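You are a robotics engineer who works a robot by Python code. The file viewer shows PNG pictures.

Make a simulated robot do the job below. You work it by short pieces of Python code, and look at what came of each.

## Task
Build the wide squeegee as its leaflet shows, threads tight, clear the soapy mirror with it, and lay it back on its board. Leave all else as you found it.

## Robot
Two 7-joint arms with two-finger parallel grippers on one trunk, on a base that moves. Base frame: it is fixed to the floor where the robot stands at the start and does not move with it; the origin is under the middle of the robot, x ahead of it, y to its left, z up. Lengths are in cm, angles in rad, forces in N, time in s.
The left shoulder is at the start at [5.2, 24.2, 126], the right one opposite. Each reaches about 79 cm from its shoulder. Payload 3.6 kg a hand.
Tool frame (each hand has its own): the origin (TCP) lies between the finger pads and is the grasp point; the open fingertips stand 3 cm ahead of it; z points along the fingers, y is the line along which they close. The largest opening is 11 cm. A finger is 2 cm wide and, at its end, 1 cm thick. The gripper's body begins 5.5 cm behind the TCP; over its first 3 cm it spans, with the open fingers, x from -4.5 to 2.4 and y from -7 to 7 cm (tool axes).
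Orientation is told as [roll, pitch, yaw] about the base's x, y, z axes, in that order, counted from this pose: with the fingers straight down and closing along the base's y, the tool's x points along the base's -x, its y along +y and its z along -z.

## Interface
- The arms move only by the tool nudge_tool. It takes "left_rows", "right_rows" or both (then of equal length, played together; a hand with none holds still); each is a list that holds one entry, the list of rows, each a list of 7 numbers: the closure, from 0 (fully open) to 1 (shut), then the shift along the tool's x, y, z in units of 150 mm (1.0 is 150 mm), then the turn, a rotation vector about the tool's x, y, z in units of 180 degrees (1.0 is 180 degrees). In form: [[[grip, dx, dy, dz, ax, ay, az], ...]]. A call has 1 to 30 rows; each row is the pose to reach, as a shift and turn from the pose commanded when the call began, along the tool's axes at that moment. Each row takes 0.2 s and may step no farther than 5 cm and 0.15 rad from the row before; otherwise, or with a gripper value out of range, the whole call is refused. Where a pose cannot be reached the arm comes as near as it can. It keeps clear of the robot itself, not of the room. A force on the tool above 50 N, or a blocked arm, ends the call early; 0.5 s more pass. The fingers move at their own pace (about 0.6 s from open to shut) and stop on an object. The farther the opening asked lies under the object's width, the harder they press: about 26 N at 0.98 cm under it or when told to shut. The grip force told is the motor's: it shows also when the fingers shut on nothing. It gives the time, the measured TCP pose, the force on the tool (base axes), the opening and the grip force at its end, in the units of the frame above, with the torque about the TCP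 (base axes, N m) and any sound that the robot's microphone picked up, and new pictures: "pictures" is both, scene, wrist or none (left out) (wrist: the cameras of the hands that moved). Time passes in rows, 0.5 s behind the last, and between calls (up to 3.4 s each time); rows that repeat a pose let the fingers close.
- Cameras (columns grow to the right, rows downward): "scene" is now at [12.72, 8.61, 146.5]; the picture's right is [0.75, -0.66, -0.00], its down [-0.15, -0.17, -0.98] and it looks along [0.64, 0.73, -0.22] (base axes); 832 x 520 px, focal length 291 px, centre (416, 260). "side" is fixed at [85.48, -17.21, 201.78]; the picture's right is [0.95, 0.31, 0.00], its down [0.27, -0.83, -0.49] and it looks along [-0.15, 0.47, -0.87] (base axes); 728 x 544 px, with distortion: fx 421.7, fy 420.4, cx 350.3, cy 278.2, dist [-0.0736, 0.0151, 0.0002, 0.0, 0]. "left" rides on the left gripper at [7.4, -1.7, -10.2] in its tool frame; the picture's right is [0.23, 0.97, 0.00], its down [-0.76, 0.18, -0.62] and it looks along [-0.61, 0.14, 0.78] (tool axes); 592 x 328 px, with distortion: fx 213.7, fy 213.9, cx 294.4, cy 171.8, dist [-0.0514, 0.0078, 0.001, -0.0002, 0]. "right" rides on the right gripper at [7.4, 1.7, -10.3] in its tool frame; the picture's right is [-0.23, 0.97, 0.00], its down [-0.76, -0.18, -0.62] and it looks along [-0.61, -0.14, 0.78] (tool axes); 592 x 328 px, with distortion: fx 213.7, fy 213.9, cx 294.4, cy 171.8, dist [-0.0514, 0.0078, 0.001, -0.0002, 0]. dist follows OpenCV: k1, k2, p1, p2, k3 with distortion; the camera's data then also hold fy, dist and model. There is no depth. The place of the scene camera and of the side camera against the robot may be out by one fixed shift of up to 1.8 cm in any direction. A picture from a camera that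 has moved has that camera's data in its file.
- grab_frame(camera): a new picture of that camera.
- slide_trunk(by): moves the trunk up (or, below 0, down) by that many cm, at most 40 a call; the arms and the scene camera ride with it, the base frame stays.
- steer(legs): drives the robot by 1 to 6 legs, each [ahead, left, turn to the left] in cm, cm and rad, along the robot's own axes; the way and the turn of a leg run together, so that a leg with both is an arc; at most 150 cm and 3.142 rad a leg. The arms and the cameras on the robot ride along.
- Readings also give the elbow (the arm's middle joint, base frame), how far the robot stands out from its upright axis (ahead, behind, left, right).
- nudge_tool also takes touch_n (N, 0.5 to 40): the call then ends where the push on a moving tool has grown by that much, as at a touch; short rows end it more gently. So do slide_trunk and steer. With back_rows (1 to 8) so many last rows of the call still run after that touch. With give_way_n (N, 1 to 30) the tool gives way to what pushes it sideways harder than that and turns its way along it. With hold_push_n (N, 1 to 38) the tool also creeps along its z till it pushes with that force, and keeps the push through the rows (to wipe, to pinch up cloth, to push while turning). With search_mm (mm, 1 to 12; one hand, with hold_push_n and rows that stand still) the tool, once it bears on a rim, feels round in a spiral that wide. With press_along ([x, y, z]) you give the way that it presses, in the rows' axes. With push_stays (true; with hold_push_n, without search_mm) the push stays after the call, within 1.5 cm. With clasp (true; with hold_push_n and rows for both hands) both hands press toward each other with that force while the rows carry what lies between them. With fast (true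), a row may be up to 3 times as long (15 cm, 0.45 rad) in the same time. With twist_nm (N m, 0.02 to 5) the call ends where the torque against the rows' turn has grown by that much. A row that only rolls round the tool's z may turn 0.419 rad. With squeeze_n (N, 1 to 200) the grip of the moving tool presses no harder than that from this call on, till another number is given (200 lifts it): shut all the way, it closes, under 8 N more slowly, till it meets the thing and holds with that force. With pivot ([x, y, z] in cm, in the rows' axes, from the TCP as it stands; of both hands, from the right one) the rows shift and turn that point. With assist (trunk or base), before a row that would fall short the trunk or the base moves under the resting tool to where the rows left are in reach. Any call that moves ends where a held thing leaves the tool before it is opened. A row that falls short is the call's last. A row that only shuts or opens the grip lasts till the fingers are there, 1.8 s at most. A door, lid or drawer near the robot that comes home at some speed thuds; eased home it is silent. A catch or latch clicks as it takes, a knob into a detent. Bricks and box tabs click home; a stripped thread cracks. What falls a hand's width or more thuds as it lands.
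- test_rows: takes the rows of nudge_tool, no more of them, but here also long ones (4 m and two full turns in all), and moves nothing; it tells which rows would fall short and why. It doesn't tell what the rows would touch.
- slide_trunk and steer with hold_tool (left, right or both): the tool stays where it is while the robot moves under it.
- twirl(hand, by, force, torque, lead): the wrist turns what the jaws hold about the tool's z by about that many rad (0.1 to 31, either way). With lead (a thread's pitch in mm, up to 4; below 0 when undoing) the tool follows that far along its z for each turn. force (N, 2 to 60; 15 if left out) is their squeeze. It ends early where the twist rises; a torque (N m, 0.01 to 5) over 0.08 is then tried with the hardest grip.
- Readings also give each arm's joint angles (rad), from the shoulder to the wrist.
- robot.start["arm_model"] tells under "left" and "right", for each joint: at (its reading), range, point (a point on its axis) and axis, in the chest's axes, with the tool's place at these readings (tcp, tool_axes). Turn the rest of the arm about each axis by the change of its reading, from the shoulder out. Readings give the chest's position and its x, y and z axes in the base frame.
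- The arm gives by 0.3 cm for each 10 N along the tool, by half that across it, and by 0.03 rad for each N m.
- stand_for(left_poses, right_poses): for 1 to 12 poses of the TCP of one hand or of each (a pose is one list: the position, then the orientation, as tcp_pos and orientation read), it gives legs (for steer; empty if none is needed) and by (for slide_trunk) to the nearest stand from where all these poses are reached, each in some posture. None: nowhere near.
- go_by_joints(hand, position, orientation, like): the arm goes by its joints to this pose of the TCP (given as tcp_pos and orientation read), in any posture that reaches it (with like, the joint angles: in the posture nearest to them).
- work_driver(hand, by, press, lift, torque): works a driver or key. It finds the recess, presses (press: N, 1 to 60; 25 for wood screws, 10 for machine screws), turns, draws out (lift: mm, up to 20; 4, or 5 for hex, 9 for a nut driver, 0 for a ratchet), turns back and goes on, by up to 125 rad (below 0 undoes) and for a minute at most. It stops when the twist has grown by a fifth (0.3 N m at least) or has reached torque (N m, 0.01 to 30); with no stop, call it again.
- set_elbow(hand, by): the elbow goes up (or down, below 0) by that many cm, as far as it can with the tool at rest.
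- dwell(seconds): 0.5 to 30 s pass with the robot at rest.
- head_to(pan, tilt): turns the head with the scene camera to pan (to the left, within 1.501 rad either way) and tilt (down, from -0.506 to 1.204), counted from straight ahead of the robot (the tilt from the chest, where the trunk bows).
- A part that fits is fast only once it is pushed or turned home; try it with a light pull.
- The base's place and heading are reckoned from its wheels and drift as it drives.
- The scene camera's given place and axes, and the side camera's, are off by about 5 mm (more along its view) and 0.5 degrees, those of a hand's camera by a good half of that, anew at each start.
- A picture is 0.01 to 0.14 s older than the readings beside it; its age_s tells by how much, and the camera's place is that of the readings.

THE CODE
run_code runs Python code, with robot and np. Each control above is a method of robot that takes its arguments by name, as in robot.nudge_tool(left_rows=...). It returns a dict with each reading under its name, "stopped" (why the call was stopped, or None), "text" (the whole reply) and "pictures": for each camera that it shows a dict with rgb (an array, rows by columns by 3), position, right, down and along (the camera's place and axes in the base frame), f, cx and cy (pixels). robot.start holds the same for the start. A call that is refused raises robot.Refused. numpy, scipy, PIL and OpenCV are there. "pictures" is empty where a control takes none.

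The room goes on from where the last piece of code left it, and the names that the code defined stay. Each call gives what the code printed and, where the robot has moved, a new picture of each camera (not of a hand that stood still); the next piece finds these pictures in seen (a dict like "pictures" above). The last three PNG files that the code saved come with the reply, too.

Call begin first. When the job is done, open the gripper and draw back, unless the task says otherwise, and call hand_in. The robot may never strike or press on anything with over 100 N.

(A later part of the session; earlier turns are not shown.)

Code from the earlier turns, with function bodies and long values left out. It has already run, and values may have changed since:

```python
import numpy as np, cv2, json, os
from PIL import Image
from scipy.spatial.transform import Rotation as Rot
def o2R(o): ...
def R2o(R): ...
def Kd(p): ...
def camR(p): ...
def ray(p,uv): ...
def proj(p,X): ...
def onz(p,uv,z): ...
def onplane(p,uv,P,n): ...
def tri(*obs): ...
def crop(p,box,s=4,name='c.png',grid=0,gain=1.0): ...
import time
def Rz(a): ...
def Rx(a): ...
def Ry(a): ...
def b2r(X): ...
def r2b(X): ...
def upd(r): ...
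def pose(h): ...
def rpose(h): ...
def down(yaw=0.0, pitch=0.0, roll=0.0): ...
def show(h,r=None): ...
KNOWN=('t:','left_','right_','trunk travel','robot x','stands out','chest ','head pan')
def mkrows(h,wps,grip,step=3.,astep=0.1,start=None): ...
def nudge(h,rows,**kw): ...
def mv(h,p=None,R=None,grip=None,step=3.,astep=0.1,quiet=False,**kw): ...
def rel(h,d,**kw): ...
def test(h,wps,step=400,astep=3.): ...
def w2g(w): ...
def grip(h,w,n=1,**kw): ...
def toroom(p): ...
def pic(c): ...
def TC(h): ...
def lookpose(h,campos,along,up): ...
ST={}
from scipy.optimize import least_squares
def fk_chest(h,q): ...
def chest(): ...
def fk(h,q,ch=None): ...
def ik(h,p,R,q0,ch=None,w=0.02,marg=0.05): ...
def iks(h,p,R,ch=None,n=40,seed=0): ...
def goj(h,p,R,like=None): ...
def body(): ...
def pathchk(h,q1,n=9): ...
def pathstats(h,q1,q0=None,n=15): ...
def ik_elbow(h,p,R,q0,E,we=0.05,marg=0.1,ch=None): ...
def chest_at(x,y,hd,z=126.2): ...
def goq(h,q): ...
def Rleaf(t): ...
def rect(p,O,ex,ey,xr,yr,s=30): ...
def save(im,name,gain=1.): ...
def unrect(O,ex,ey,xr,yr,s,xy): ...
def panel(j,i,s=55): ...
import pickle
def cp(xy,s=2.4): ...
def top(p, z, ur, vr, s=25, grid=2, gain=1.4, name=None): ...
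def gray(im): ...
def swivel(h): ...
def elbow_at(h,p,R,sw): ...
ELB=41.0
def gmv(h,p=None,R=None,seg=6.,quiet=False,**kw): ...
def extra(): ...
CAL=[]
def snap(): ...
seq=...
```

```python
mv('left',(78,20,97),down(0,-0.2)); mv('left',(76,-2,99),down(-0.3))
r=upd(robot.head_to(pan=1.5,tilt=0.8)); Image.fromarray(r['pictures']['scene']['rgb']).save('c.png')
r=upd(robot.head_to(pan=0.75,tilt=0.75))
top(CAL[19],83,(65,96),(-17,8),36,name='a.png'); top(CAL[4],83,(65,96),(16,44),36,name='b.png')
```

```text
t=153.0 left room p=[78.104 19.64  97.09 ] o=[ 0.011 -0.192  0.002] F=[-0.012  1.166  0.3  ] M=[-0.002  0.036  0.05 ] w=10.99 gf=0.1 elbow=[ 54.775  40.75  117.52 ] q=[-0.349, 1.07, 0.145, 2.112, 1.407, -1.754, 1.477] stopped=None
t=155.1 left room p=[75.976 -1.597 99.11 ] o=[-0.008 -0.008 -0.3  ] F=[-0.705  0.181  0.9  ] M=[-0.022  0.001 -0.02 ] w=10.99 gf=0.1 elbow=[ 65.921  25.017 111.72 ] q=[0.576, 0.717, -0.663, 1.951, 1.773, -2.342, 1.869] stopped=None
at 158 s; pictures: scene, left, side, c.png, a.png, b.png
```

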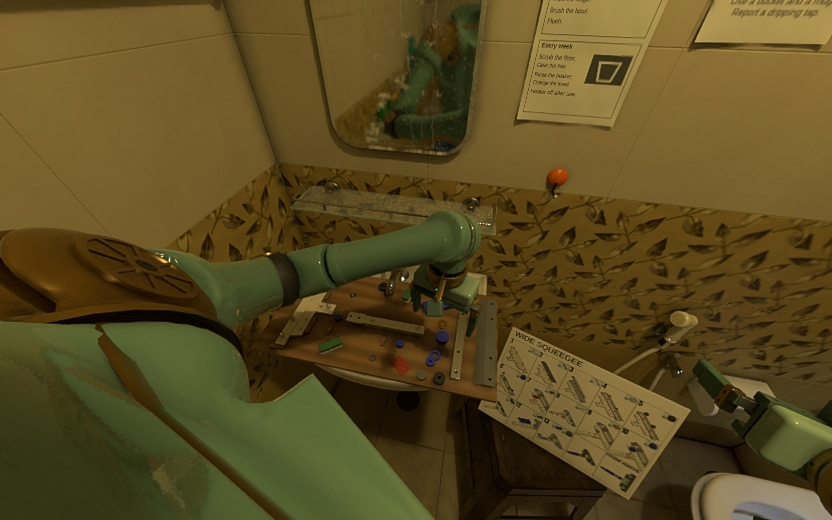

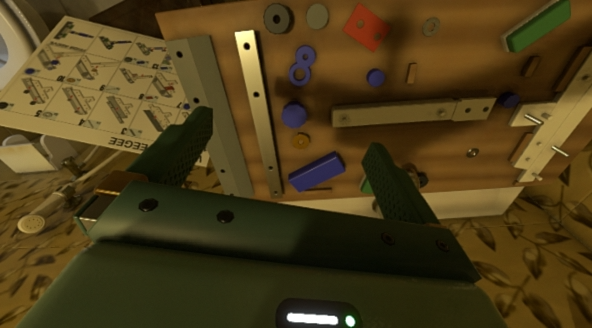

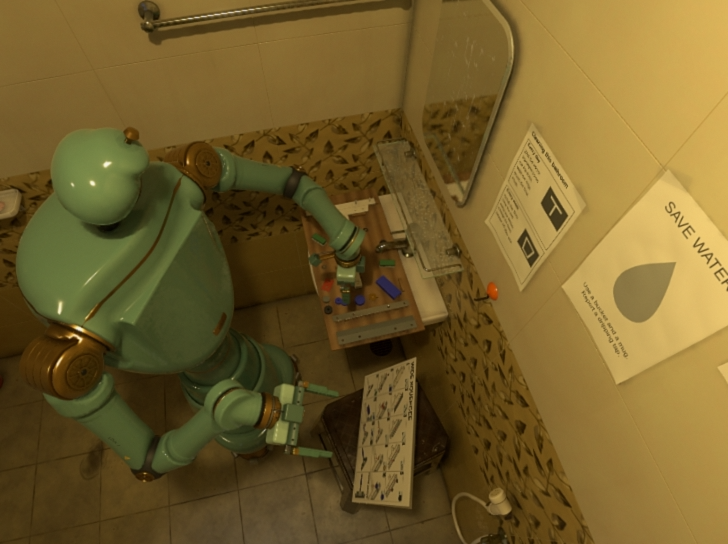

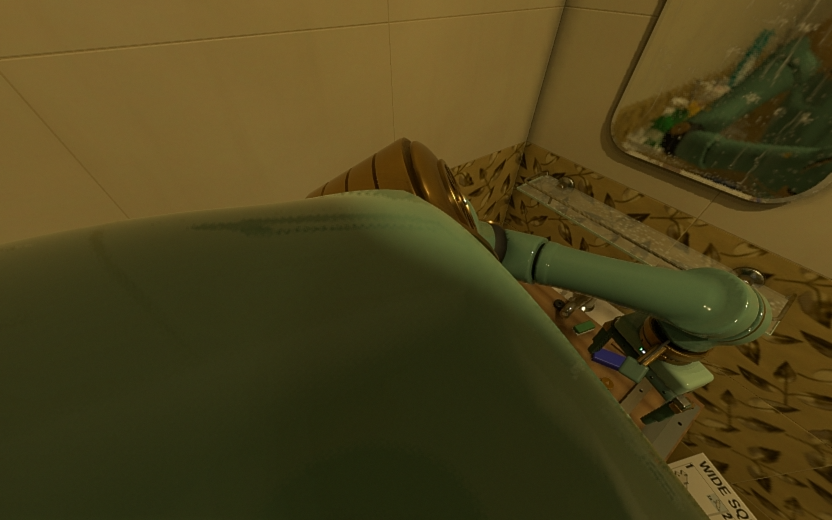

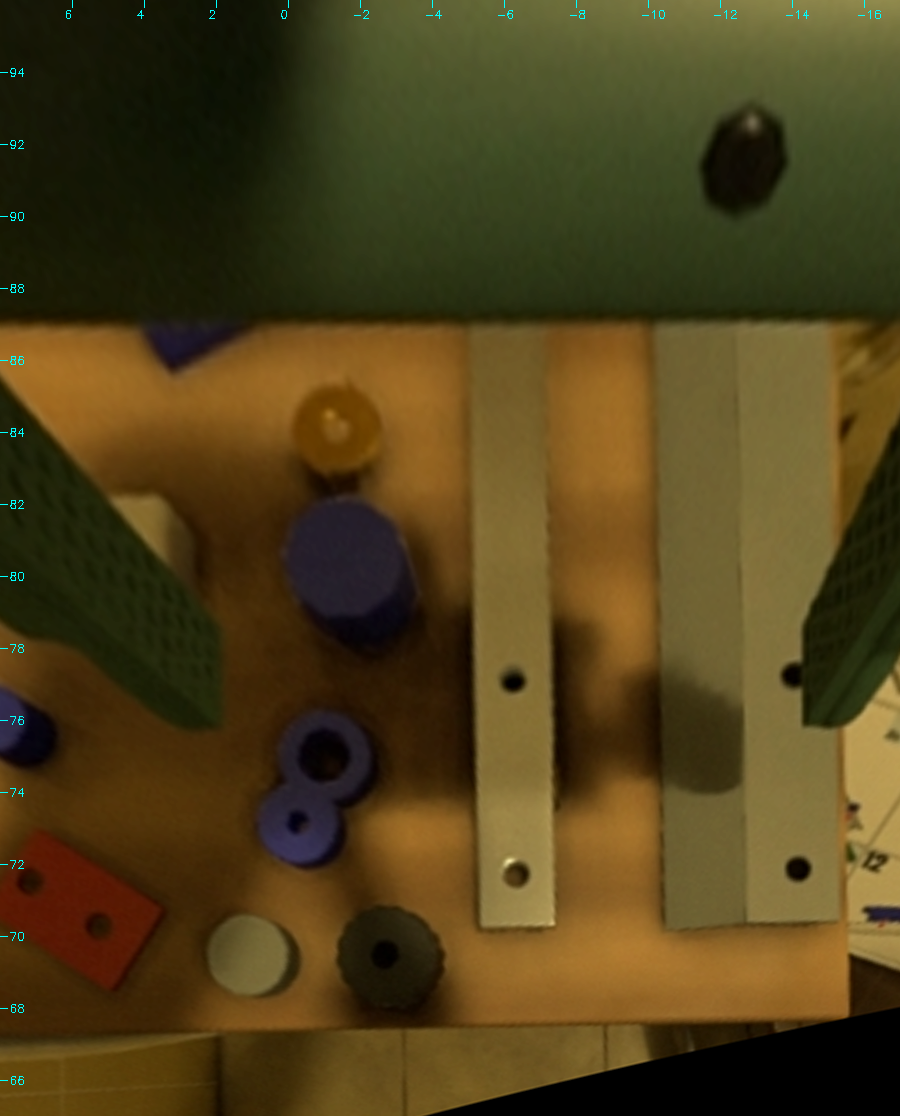

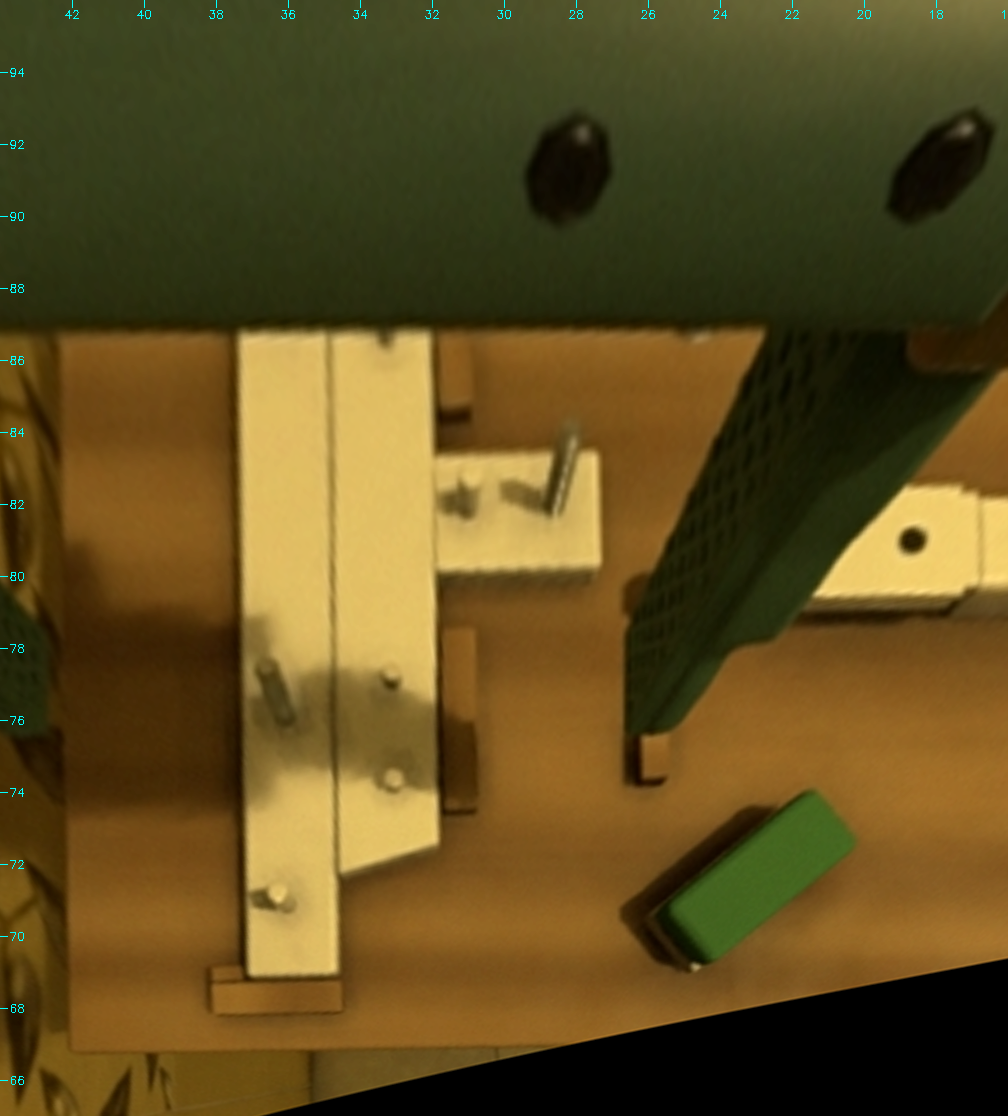

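```python
lib4=r'''
MASK=np.ones((328,592),np.uint8)
cv2.fillPoly(MASK,[np.array([(216,106),(200,102),(183,119),(168,122),(120,169),(93,180),(70,218),(85,243),(10,328),(540,328),(488,280),(474,250),(438,219),(396,162),(387,143),(372,138),(358,158),(378,208),(188,184),(216,137)])],0)
MASK[:3]=0;MASK[:,:3]=0;MASK[:,-3:]=0
def patch(p,X,r,s=25): return rect(p,X,(0,-1,0),(1,0,0),(-r,r+1e-6),(-r-1e-6,r),s)
def visible(p,X,r,mask=None):
    mask=MASK if mask is None else mask
    X=np.array(X); P=X+np.array([[0,0,0],[r,r,0],[-r,r,0],[r,-r,0],[-r,-r,0]])
    Xc=(P-p['position'])@camR(p)
    if (Xc[:,2]<2).any() or (np.abs(Xc[:,:2]/Xc[:,2:]).max()>1.6): return 0
    uv=proj(p,P)
    if (uv<0).any() or (uv[:,0]>591).any() or (uv[:,1]>327).any(): return 0
    if not mask[uv[:,1].round().astype(int),uv[:,0].round().astype(int)].all(): return 0
    J=np.stack([uv[1]-uv[2],uv[1]-uv[3]])/(2*r); return np.linalg.svd(J)[1][-1]
def feat(im):
    f=np.log(im.astype(np.float32)+8); return cv2.GaussianBlur(f,(0,0),1.0)
def match(T,p,X,r,sr,s=25):
    I=feat(patch(p,X,r+sr,s)); M=cv2.matchTemplate(I,T,cv2.TM_CCOEFF_NORMED)
    _,mx,_,(x,y)=cv2.minMaxLoc(M)
    if x in(0,M.shape[1]-1) or y in(0,M.shape[0]-1): return None,0
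    dx=0.5*(M[y,x-1]-M[y,x+1])/(M[y,x-1]-2*mx+M[y,x+1]); dy=0.5*(M[y-1,x]-M[y+1,x])/(M[y-1,x]-2*mx+M[y+1,x])
    ox=(x+dx)/s-sr; oy=(y+dy)/s-sr
    return proj(p,np.array(X)+[-oy,-ox,0]),mx
def withpose(p,pos,Rc):
    q=dict(p); q['position']=pos; q['right'],q['down'],q['along']=Rc.T; return q
def fastproj(K,d,Xc):
    x=Xc[:,0]/Xc[:,2];y=Xc[:,1]/Xc[:,2];r2=x*x+y*y;k=1+d[0]*r2+d[1]*r2*r2
    return np.stack([K[0,0]*(x*k+2*d[2]*x*y+d[3]*(r2+2*x*x))+K[0,2],K[1,1]*(y*k+d[2]*(r2+2*y*y)+2*d[3]*x*y)+K[1,2]],1)
'''
open('lib4.py','w').write(lib4); exec(lib4)
# nominal mount from the reported data
ps=[];Rs=[]
for p in CAL:
    t,R=p['tcp']; ps.append(R.T@(p['position']-t)); Rs.append(R.T@camR(p))
HP0=np.mean(ps,0); HR0=Rot.from_matrix(Rs).mean().as_matrix(); print(HP0,np.std(ps,0),np.std(Rot.from_matrix(np.array(Rs)@HR0.T).as_rotvec(),0)); print(HR0)
LM={'h1':(80.6,19.4,84,.72),'h2':(80.6,21.8,84,.72),'g1':(71.5,7.1,83,.6),'g2':(70.3,5.2,83,.6),'gc1':(72.9,6.9,83,.6),'gc2':(70.7,3.5,83,.6),'gc3':(68.5,4.8,83,.6),'gc4':(70.8,8.2,83,.6),
's1':(71.7,-6.3,83.3,.6),'s2':(77.1,-6.2,83.3,.6),'s3':(88.5,-6.3,83.3,.6),'s4':(93.7,-6.3,83.3,.6),'b1':(71.8,-14,83.6,.6),'b2':(77.2,-14,83.6,.6),'b3':(88.6,-14,83.6,.6),'b4':(93.8,-14,83.6,.6),
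'eye':(73.0,-0.4,83.8,.6),'nut1':(69.5,-2.8,84,.6),'nut2':(92.1,17,84,.6),'w1':(70.9,12.7,83,1.12),'w2':(88,24.6,82.8,1.12),'brass':(84.1,-1.4,83.2,1.4),
'hc1':(68.9,37.1,83.2,.6),'hc2':(68.9,34.6,83.2,.6),'hc3':(71.7,34.6,83.2,.6),'hc4':(72.5,31.8,83.2,.6),'hc5':(83.4,27.4,83.2,.6),'hc6':(80.2,27.3,83.2,.6),'hc7':(94.3,37.4,83.2,.6),'hc8':(94.3,35,83.2,.6),'hc9':(91.7,35,83.2,.6),'hc10':(90.8,32.2,83.2,.6),
'hc11':(83.4,31.9,83.2,.6),'hc12':(80.2,31.9,83.2,.6),'bc1':(66.8,42.1,82.6,.8),'bc2':(67.6,-15.6,82.6,.8),'hd1':(82,22.6,84,.6),'hd2':(79.1,22.6,84,.6),'hd3':(82,2.8,84,.6),'hd4':(79.6,2.8,84,.6),
'sc1':(70.3,-5.3,83.3,.6),'sc2':(70.3,-7.4,83.3,.6),'blc1':(70.3,-10.4,82.8,.6),'blc2':(70.4,-15.2,83.6,.6)}
names=list(LM); X=np.array([LM[n][:3] for n in names]); rad=np.array([LM[n][3] for n in names])
def observe(cams,X,sr,thr):
    obs=[];TM={}
    for j,n in enumerate(names):
        vis=np.array([visible(p,X[j],rad[j]+0.1) for p in cams])
        tilt=np.array([(p['position'][2]-X[j,2])/np.linalg.norm(p['position']-X[j]) for p in cams])
        sc=vis*tilt**4
        if sc.max()<=0: continue
        i0=int(sc.argmax()); Tm=feat(patch(cams[i0],X[j],rad[j])); TM[n]=(Tm,i0)
        obs.append((i0,j,proj(cams[i0],X[j])))
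        for i,p in enumerate(cams):
            if i!=i0 and vis[i]>4.5 and tilt[i]>0.55:
                uv,m=match(Tm,p,X[j],rad[j],sr)
                if m>thr: obs.append((i,j,uv))
    return obs,TM
from scipy.sparse import lil_matrix
def BA(pics,obs,X0,he0=None):
    n=len(pics);m=len(X0);K,d=Kd(pics[0]); I=np.array([o[0] for o in obs]);J=np.array([o[1] for o in obs]);U=np.array([o[2] for o in obs])
    T0=np.array([p['tcp'][0] for p in pics]);RR0=np.array([p['tcp'][1] for p in pics])
    def unpack(x):
        he=x[:6];dp=x[6:6+6*n].reshape(n,6);X=x[6+6*n:].reshape(m,3)
        R=Rot.from_rotvec(dp[:,3:]).as_matrix()@RR0; hp=HP0+he[:3];hR=Rot.from_rotvec(he[3:]).as_matrix()@HR0
        return he,dp,X,T0+dp[:,:3]+R@hp,R@hR,hp,hR
    def f(x):
        he,dp,X,C,Rc,_,_=unpack(x)
        Xc=np.einsum('ni,nij->nj',X[J]-C[I],Rc[I]); r=(fastproj(K,d,Xc)-U)/0.4
        e=np.linalg.norm(r,axis=1,keepdims=True); r=r*np.sqrt(np.log1p(e**2/2)*2)/(e+1e-9)
        return np.r_[r.ravel(),(dp/np.array([.1]*3+[.003]*3)).ravel(),he/np.array([.3]*3+[.006]*3),((X-X0)/3).ravel()]
    x0=np.r_[np.zeros(6+6*n),X0.ravel()]
    s=least_squares(f,x0,max_nfev=60,x_scale='jac'); he,dp,X,C,Rc,hp,hR=unpack(s.x)
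    Xc=np.einsum('ni,nij->nj',X[J]-C[I],Rc[I]); e=np.linalg.norm(fastproj(K,d,Xc)-U,axis=1)
    cov=np.linalg.inv(s.jac.T@s.jac)
    print('n',len(obs),'med',np.median(e).round(2),'p90',np.percentile(e,90).round(2),'he',he,'sd',np.sqrt(np.diag(cov)[:6]),'dp sd',dp.std(0))
    return X,[withpose(p,C[i],Rc[i]) for i,p in enumerate(pics)],hp,hR,dp,e
cams=CAL
t0=time.time()
for sr,thr in[(0.8,0.8),(0.48,0.8),(0.32,0.82)]:
    obs,TM=observe(cams,X,sr,thr); X,cams,HP,HR,dp,e=BA(CAL,obs,X)
print(time.time()-t0)
for j,n in enumerate(names):
    ee=[e[k] for k,o in enumerate(obs) if o[1]==j]; print(n,X[j].round(2),len(ee),np.round(np.median(ee),2) if ee else '',end=' | ')
```

```text
[  7.405  -1.725 -10.248] [0.09  0.116 0.084] [0.002 0.002 0.001]
[[ 0.227 -0.761 -0.607]
 [ 0.974  0.178  0.141]
 [ 0.    -0.623  0.782]]
n 228 med 0.17 p90 0.61 he [-0.059  0.091 -0.001 -0.005 -0.001  0.   ] sd [0.045 0.035 0.103 0.001 0.002 0.002] dp sd [0.064 0.048 0.056 0.001 0.001 0.001]
n 244 med 0.17 p90 0.48 he [-0.067  0.09   0.026 -0.005 -0.001  0.001] sd [0.044 0.034 0.113 0.001 0.002 0.002] dp sd [0.064 0.048 0.061 0.001 0.001 0.001]
n 238 med 0.16 p90 0.45 he [-0.059  0.084  0.019 -0.006 -0.001  0.001] sd [0.044 0.035 0.114 0.001 0.002 0.002] dp sd [0.062 0.048 0.058 0.001 0.001 0.001]
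22.350644826889038
h1 [80.66 19.24 84.33] 12 0.1 | h2 [80.62 22.12 84.31] 11 0.11 | g1 [71.75  7.12 83.  ] 3 0.29 | g2 [70.58  5.19 82.98] 1 0.0 | gc1 [72.7   6.35 82.92] 8 0.39 | gc2 [70.84  3.61 82.87] 7 0.18 | gc3 [68.6   4.88 82.92] 3 0.17 | gc4 [70.98  8.36 82.84] 3 0.26 | s1 [71.63 -6.13 84.15] 8 0.21 | s2 [77.04 -6.03 84.18] 9 0.14 | s3 [88.05 -6.14 84.15] 3 0.08 | s4 [92.85 -6.14 84.26] 3 0.08 | b1 [ 71.78 -13.63  84.17] 5 0.14 | b2 [ 77.43 -13.61  84.18] 3 0.06 | b3 [ 88.7  -14.08  83.7 ] 1 0.0 | b4 [ 93.64 -13.78  84.08] 2 0.01 | eye [73.23 -0.45 83.58] 8 0.27 | nut1 [69.5  -2.65 84.39] 6 0.18 | nut2 [91.82 17.39 84.39] 3 0.14 | w1 [71.02 12.86 82.94] 2 0.04 | w2 [88.19 24.57 82.91] 2 0.05 | brass [84.28 -1.32 83.26] 1 0.0 | hc1 [68.93 37.32 83.42] 7 0.25 | hc2 [68.94 34.62 83.4 ] 5 0.27 | hc3 [71.88 34.74 83.43] 9 0.14 | hc4 [72.7  31.89 83.41] 11 0.23 | hc5 [83.29 27.5  83.52] 13 0.12 | hc6 [80.18 27.44 83.44] 10 0.22 | hc7 [93.95 37.21 83.59] 3 0.1 | hc8 [94.4  34.91 83.46] 4 0.08 | hc9 [91.57 35.02 83.45] 4 0.21 | hc10 [90.91 32.14 83.5 ] 7 0.15 | hc11 [83.48 31.65 83.51] 10 0.22 | hc12 [80.2  31.64 83.44] 12 0.17 | bc1 [66.85 42.23 82.66] 1 0.0 | bc2 [ 67.77 -15.54  82.48] 1 0.0 | hd1 [81.95 22.9  84.45] 4 0.1 | hd2 [79.06 22.79 84.3 ] 9 0.32 | hd3 [82.19  2.87 84.06] 1 0.0 | hd4 [79.78  2.87 84.21] 7 0.26 | sc1 [70.18 -5.17 84.17] 3 0.4 | sc2 [70.23 -7.24 84.18] 7 0.14 | blc1 [ 70.35 -10.22  83.04] 5 0.25 | blc2 [ 70.52 -15.02  83.56] 1 0.0 |
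at 158 s; pictures: none, as the robot has not moved
```

```python
MAP={n:X[j].copy() for j,n in enumerate(names)}; RAD={n:rad[j] for j,n in enumerate(names)}
def circ(c,r,z,n=40):
    a=np.linspace(0,2*np.pi,n); return np.stack([c[0]+r*np.cos(a),c[1]+r*np.sin(a),np.full(n,z)],1)
def cyl(c,r,z0,z1): return [circ(c,r,z0),circ(c,r,z1)]
def tile(p,Xc,half,lines=(),size=240,gain=1.4,label=''):
    # a virtual camera looking straight at Xc, world-up upward
    o=p['position'];a=np.array(Xc)-o;D=np.linalg.norm(a);a/=D
    ex=np.cross(a,[0,0,1]);ex/=np.linalg.norm(ex);ey=np.cross(ex,a); s=size/(2*half)
    im=rect(p,Xc,ex,ey,(-half,half-1e-6),(-half+1e-6,half),s); im=np.clip(im*float(gain),0,255).astype(np.uint8)
    for k,L in enumerate(lines):
        V=np.array(L)-o; V=V*(D/(V@a))[:,None]+o-Xc; xy=np.stack([(V@ex+half)*s,(half-V@ey)*s],1)
        for q in xy: cv2.circle(im,(int(q[0]*16),int(q[1]*16)),8,[(0,255,255),(255,0,255)][k%2],-1,cv2.LINE_AA,4)
    cv2.putText(im,label+' az%d el%d'%(np.degrees(np.arctan2(a[1],a[0])),np.degrees(np.arcsin(-a[2]))),(3,12),0,.4,(255,255,255),1)
    return im
def best(cams,Xc,k=6,r=0.8,must=()):
    v=np.array([visible(p,Xc,r)*0+ (213/np.linalg.norm(p['position']-Xc) if visible(p,Xc,r)>0 else 0) for p in cams]); 
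    D=np.array([(Xc-p['position'])/np.linalg.norm(Xc-p['position']) for p in cams]); out=[]
    while len(out)<k and v.max()>0:
        sc=v*(np.min([np.linalg.norm(D-D[i],axis=1) for i in out],0)**0.5 if out else 1); i=int(sc.argmax()); out.append(i); v[i]=0
    return out
def row(cams,Xc,half,lines,k=6,size=240,label=''):
    Xc=np.array(Xc,float); ts=[tile(cams[i],Xc,half,lines,size,label=label+' #%d'%i) for i in best(cams,Xc,k)]
    ts+=[np.zeros((size,size,3),np.uint8)]*(k-len(ts)); return np.hstack(ts)
def stackrows(rows,name): Image.fromarray(np.vstack(rows)).save(name)
def c20(c,r,z0,z1): return [circ(c,r,z0,17),circ(c,r,z1,17)]
STD={'P1':([70.9,36.0],0.28,83.45,84.9),'T1':([76.2,36.1],0.26,83.45,85.7),'T2':([87.25,36.25],0.26,83.45,85.7),'P2':([92.5,36.3],0.28,83.45,84.9),'T3':([81.75,28.85],0.26,83.45,85.9),'P3':([81.75,31.2],0.28,83.45,84.4)}
stackrows([row(cams,[*c,(z0+z1)/2],1.8,c20(c,r,z0,z1),label=n) for n,(c,r,z0,z1) in list(STD.items())[:3]],'a.png')
stackrows([row(cams,[*c,(z0+z1)/2],1.8,c20(c,r,z0,z1),label=n) for n,(c,r,z0,z1) in list(STD.items())[3:]],'b.png')
```

```text
at 158 s; pictures: a.png, b.png
```

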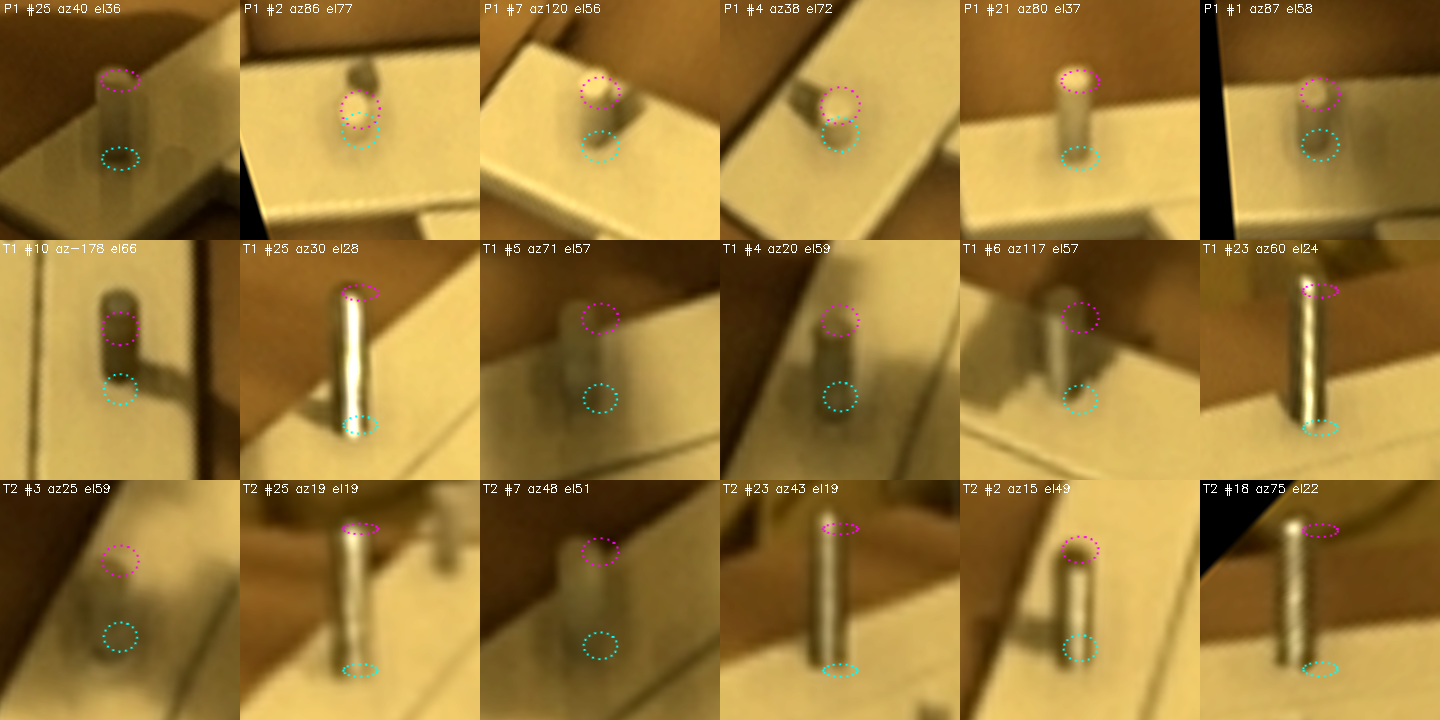

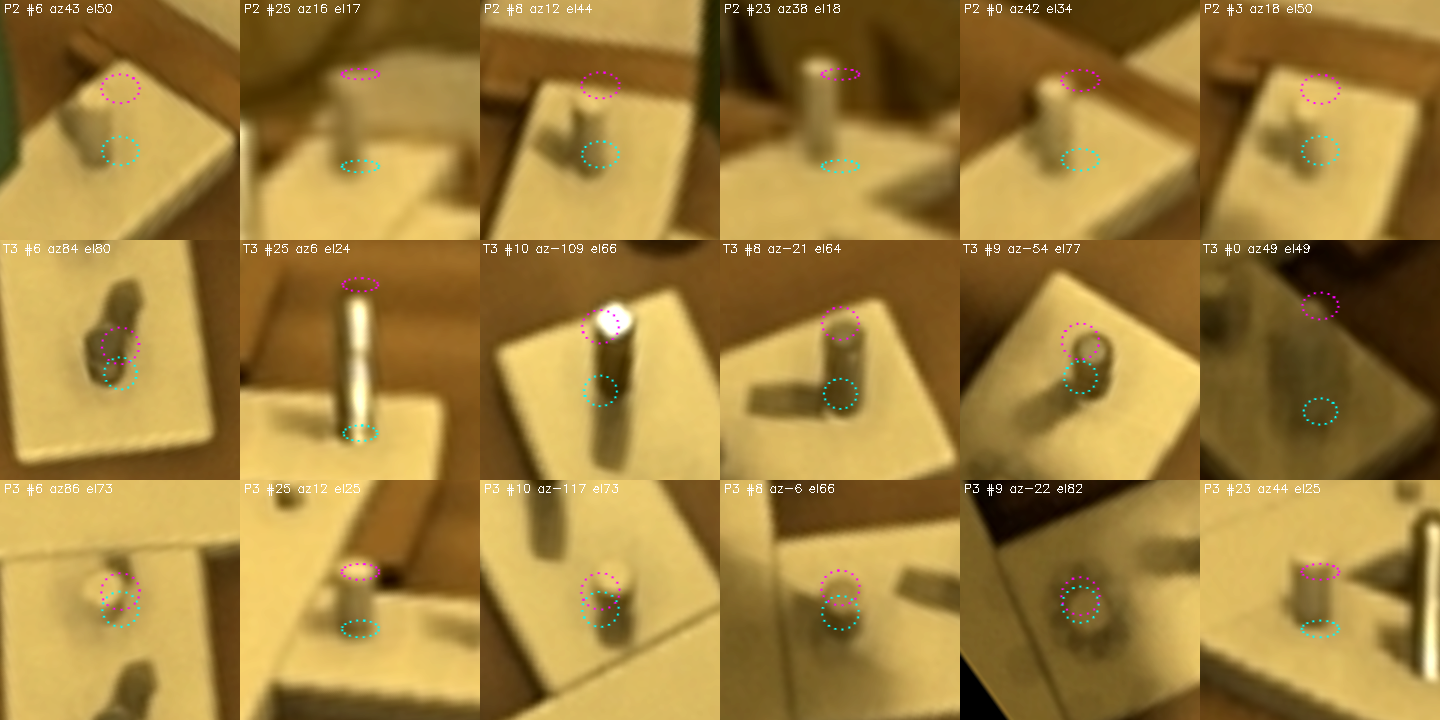

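```python
def solve_off(obs,s=240/3.6):
    A=np.array([[np.sin(np.radians(a)),-np.cos(np.radians(a))] for a,_ in obs]);b=np.array([o for _,o in obs])/s
    x=np.linalg.lstsq(A,b,rcond=None)[0]; return x,(A@x-b).std()
OF={'P1':[(40,-5),(120,-4),(80,-6),(87,-3),(86,-3),(38,-3)],'T1':[(-178,0),(30,-7),(71,-17),(20,-7),(117,-17),(60,-13)],'T2':[(19,-8),(48,-20),(43,-13),(15,-6),(75,-26),(25,-13)],
'P2':[(63,-23),(16,-14),(12,-12),(38,-21),(42,-28),(18,-15)],'T3':[(84,-16),(6,-2),(-109,13),(-21,4),(-54,10)],'P3':[(86,-20),(12,-4),(-117,12),(-6,1),(-22,3),(44,-8)]}
SP={}
for n in OF:
    d,e=solve_off(OF[n]); SP[n]=np.array(STD[n][0])-d*0+d; print(n,SP[n],e)
```

```text
P1 [70.836 36.02 ] 0.018328255988259996
T1 [75.936 36.087] 0.018276336645402534
T2 [86.862 36.243] 0.03194650542592961
P2 [92.126 36.421] 0.03812363062386114
T3 [81.536 28.866] 0.011440187320063662
P3 [81.519 31.207] 0.03511747708261464
at 158 s; pictures: none, as the robot has not moved
```

```python
def seg(a,b,n=15): return np.linspace(a,b,n)
rows=[]
for n,c in [('b1',(71.78,-13.63,84.17)),('b2',(77.0,-13.61,84.17)),('b3',(87.9,-13.6,84.17)),('b4',(93.1,-13.6,84.17))]:
    rows.append(row(cams,c,1.8,[circ(c,0.33,c[2],17)],label=n))
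stackrows(rows,'a.png')
rows=[row(cams,(70.4,-12.6,83.7),3.6,[],k=4,size=360),row(cams,(70.4,-6.2,83.7),3.,[],k=4,size=360),row(cams,(81.5,-9,83.7),7.,[],k=4,size=360)]
stackrows(rows,'b.png')
```

```text
at 158 s; pictures: a.png, b.png
```

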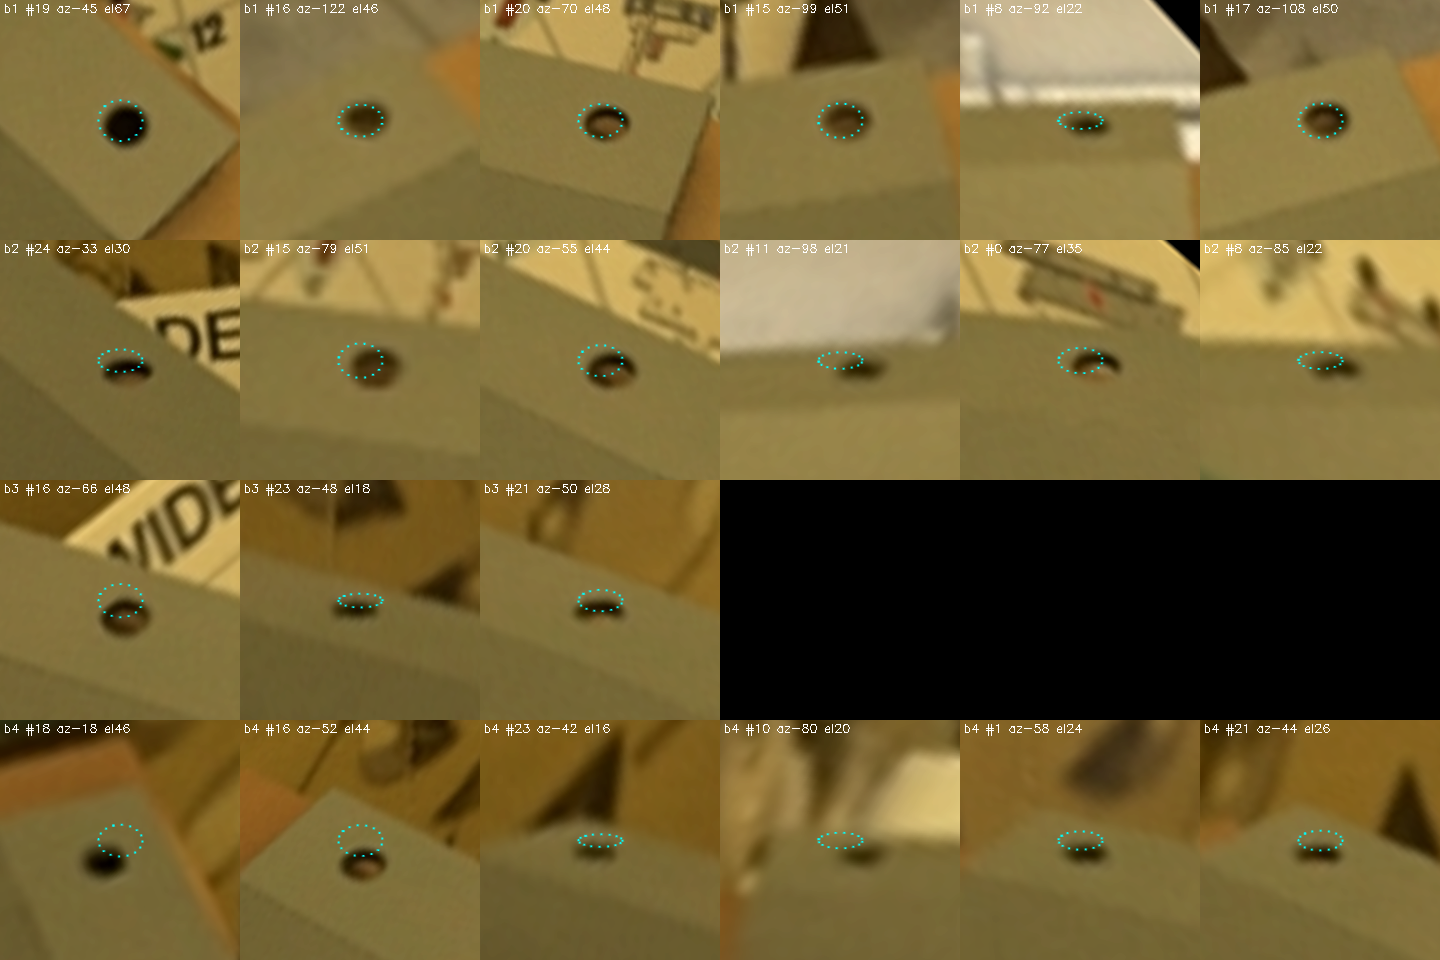

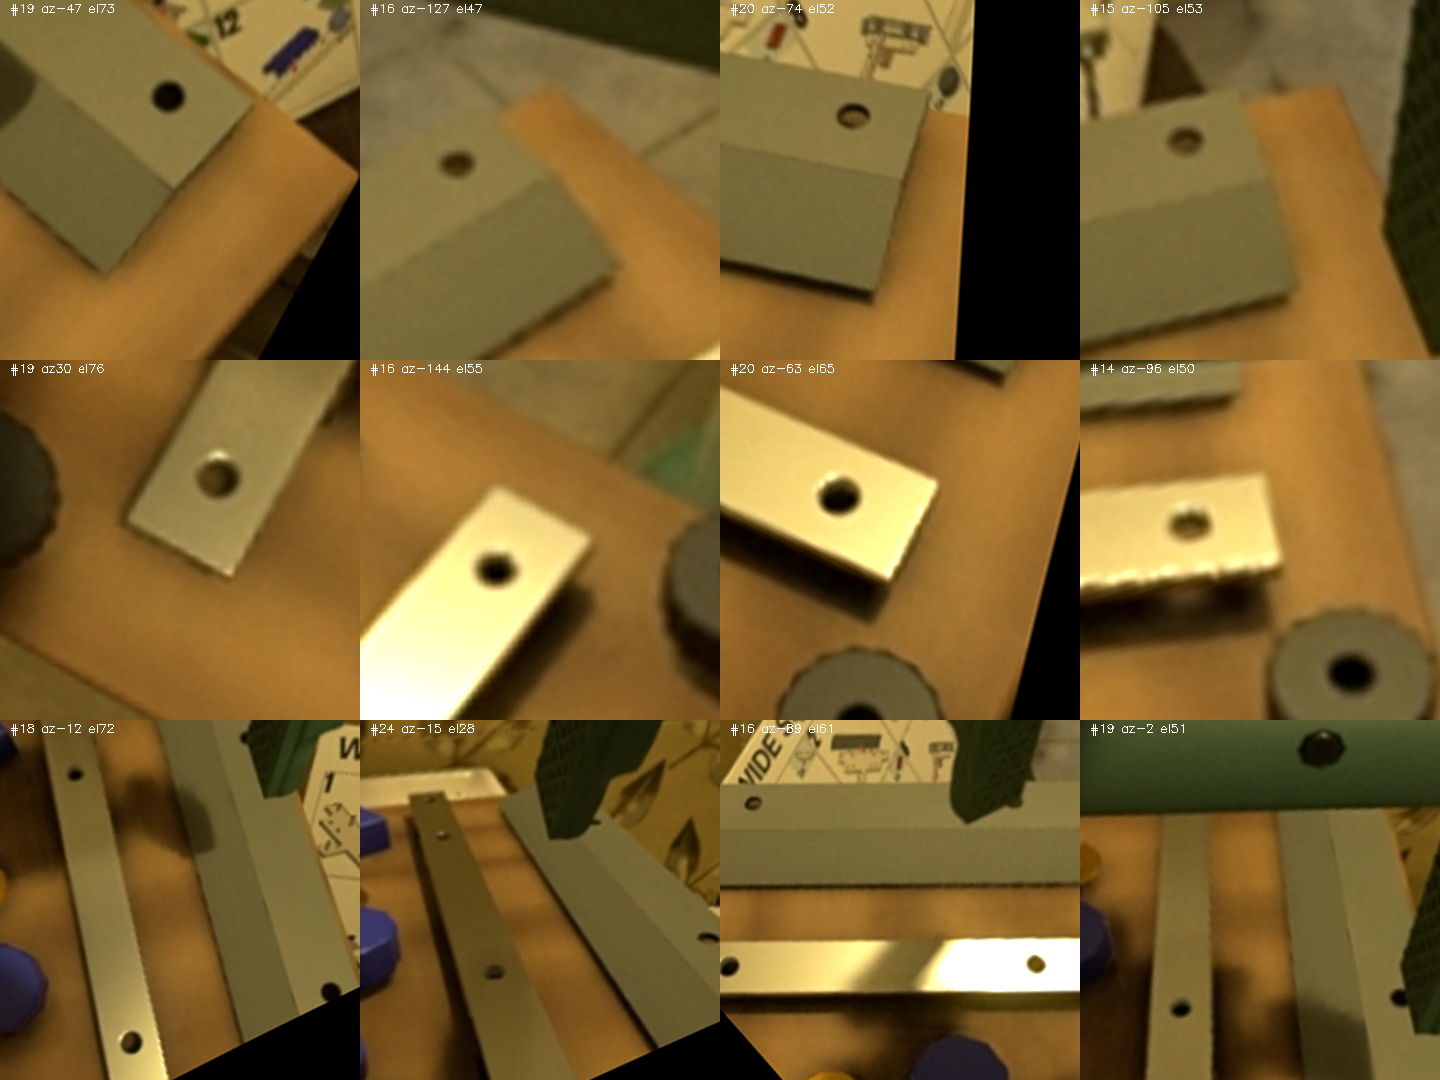

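```python
def untile(p,Xc,half,size,xy):
    o=p['position'];a=np.array(Xc)-o;a/=np.linalg.norm(a);ex=np.cross(a,[0,0,1]);ex/=np.linalg.norm(ex);ey=np.cross(ex,a); s=size/(2*half)
    return proj(p,np.array(Xc)+ex*(xy[0]/s-half)+ey*(half-xy[1]/s))
def tritile(cams,Xc,half,size,d): return tri(*[(cams[i],untile(cams[i],Xc,half,size,(xy[0]%size,xy[1]%size))) for i,xy in d.items()])
c=(70.4,-12.6,83.7)
print('lip',tritile(cams,c,3.6,360,{19:(107,273),16:(615,268),20:(872,293),15:(1296,288)}))
print('fold',tritile(cams,c,3.6,360,{19:(173,188),16:(552,172),20:(897,180),15:(1272,187)}))
print('rear',tritile(cams,c,3.6,360,{19:(252,102),20:(930,90),15:(1243,90)}))
print('board corner',tritile(cams,c,3.6,360,{19:(358,177),16:(548,88),15:(1338,86)}))
print('b1',tritile(cams,(71.78,-13.63,84.17),1.8,240,{19:(125,124),16:(365,118),20:(607,122),15:(846,121),17:(1326,120)}))
print('b2',tritile(cams,(77.0,-13.61,84.17),1.8,240,{24:(127,372),15:(376,368),20:(612,370),0:(1097,366)}))
print('b4',tritile(cams,(93.1,-13.6,84.17),1.8,240,{18:(104,862),16:(363,863),10:(863,856),1:(1086,853),21:(1320,853)}))
print('b3',onz(cams[16],untile(cams[16],(87.9,-13.6,84.17),1.8,240,(125,137)),84.17))
c=(70.4,-6.2,83.7)
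print('strip c1',tritile(cams,c,3.,360,{19:(128,520),16:(590,540),20:(888,580),14:(1278,562)}))
print('strip c2',tritile(cams,c,3.,360,{19:(232,574),16:(498,487),20:(937,483),14:(1264,474)}))
print('strip s1',tritile(cams,c,3.,360,{19:(217,477),16:(496,569),20:(839,495),14:(1189,523)}))
gmv('left',(85.5,12,92),down(0.016),grip=1.0); gmv('left',(85.3,12,87.3),down(0.016))
pc=pic('left'); Image.fromarray(pc['rgb']).resize((1184,656)).save('a.png')
```

```text
lip (array([ 70.309, -10.316,  83.069]), [0.01, 0.02, 0.04, 0.04])
fold (array([ 70.321, -12.26 ,  84.084]), [0.04, 0.07, 0.06, 0.14])
rear (array([ 70.286, -14.587,  84.264]), [0.06, 0.02, 0.08])
board corner (array([ 67.874, -15.459,  82.622]), [0.02, 0.06, 0.05])
b1 (array([ 71.684, -13.642,  84.134]), [0.01, 0.01, 0.01, 0.01, 0.01])
b2 (array([ 76.74 , -13.561,  84.122]), [0.01, 0.02, 0.02, 0.01])
b4 (array([ 92.742, -13.231,  84.164]), [0.01, 0.03, 0.1, 0.03, 0.04])
b3 [ 87.7   -13.321  84.17 ]
strip c1 (array([70.184, -5.345, 84.124]), [0.01, 0.02, 0.03, 0.03])
strip c2 (array([70.215, -7.227, 84.178]), [0.05, 0.03, 0.02, 0.01])
strip s1 (array([71.549, -6.258, 84.216]), [0.03, 0.01, 0.01, 0.02])
t=159.9 left room p=[85.648 11.963 92.02 ] o=[-0.001  0.002  0.014] F=[ 0.741 -0.318 -0.1  ] M=[-0.051 -0.028 -0.01 ] w=0.0 gf=19.6 elbow=[ 62.972  30.013 111.65 ] q=[0.351, 0.813, -0.337, 1.571, 1.504, -1.979, 1.414] stopped=None
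t=160.8 left room p=[85.172 12.08  87.35 ] o=[-0.001  0.     0.012] F=[-0.009 -0.806 -0.6  ] M=[ 0.004 -0.014  0.01 ] w=0.0 gf=20.2 elbow=[ 62.166  28.875 110.02 ] q=[0.319, 0.75, -0.353, 1.464, 1.365, -1.834, 1.292] stopped=None
at 161 s; pictures: scene, left, side, a.png
```

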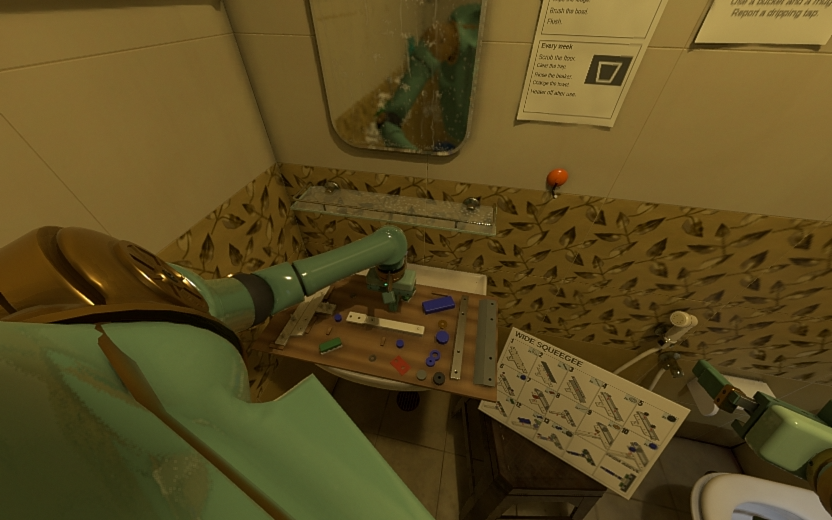

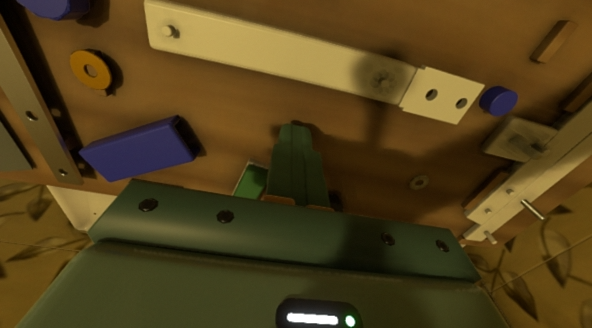

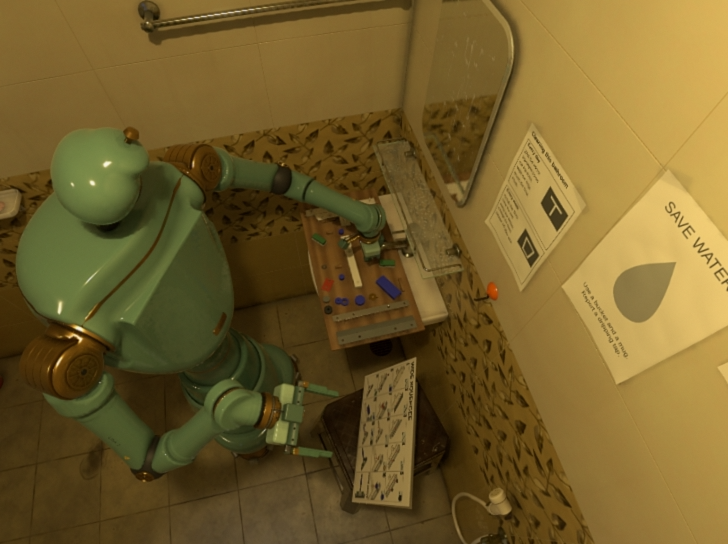

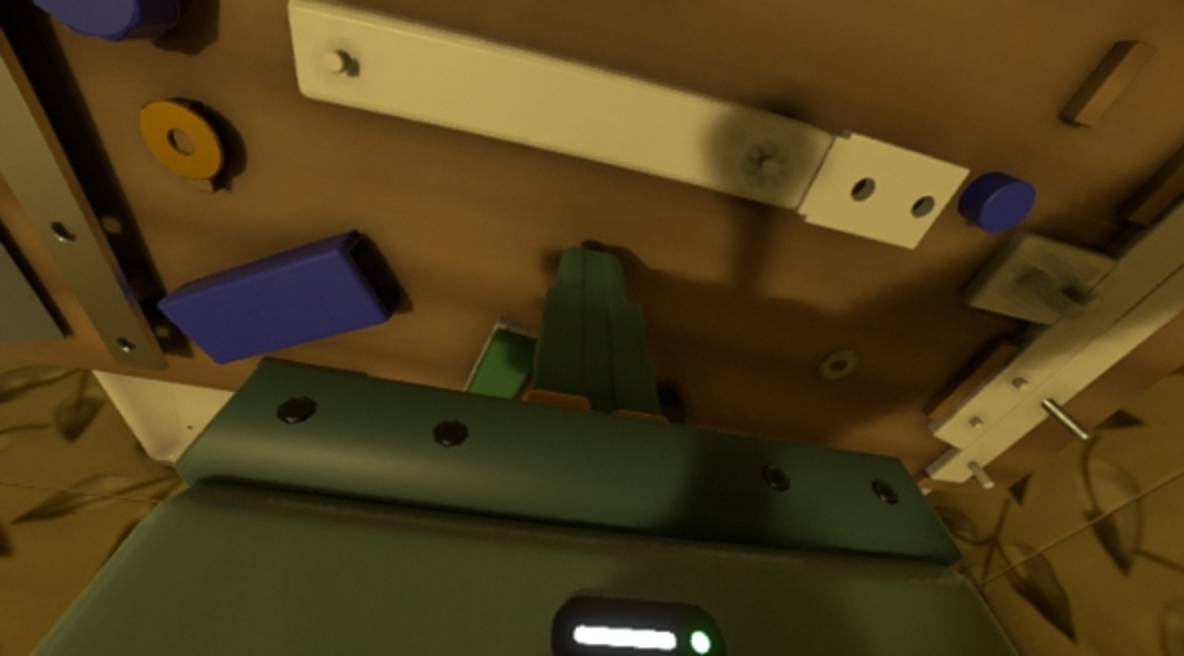

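```python
gmv('left',(84.5,12,90),quiet=True); gmv('left',(75,17,90),down(0.016),quiet=True); gmv('left',(75,17,86.8),down(0.016))
pa=pic('left')
r=rel('left',(0,0,-2.0),step=0.1,touch_n=2.0)
pb=pic('left')
r=upd(robot.dwell(seconds=0.6)); show('left')
rel('left',(0,0,1.0))
crop(pb,(230,80,370,200),7,'a.png',grid=10,gain=1.6)
```

```text
t=163.5 left room p=[75.059 16.916 86.72 ] o=[0.008 0.006 0.013] F=[-0.396  0.116 -0.5  ] M=[ 0.009 -0.005  0.   ] w=0.0 gf=20.2 elbow=[ 55.458  36.989 112.47 ] q=[-0.134, 0.915, -0.202, 1.859, 1.346, -1.709, 1.408] stopped=None
t=166.1 left room p=[75.04  16.962 85.86 ] o=[0.006 0.005 0.013] F=[-0.738  1.707  0.7  ] M=[ 0.032  0.016 -0.02 ] w=0.0 gf=20.1 elbow=[ 55.302  36.744 112.13 ] q=[-0.129, 0.897, -0.213, 1.833, 1.319, -1.689, 1.388] stopped=stopped in row 11 (left hand): the force on the tool changed by as much as was asked; the commanded pose now lies on the row's line, as far along as the tool got
   >> stopped in row 11 (left hand): the force on the tool changed by as much as was asked; the commanded pose now lies on the row's line, as far along as the tool got
t=166.7 left room p=[75.04  16.962 85.86 ] o=[0.006 0.005 0.013] F=[-0.259  0.152  0.5  ] M=[-0.007  0.027 -0.01 ] w=0.0 gf=20.2 elbow=[ 55.302  36.744 112.13 ] q=[-0.129, 0.897, -0.213, 1.833, 1.319, -1.689, 1.388] stopped=None
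t=167.2 left room p=[75.072 16.978 86.87 ] o=[0.006 0.005 0.013] F=[ 0.336 -1.008 -0.4  ] M=[0.027 0.007 0.02 ] w=0.0 gf=20.1 elbow=[ 55.561  36.928 112.16 ] q=[-0.131, 0.918, -0.208, 1.861, 1.346, -1.709, 1.414] stopped=None
at 167 s; pictures: scene, left, side, a.png
```

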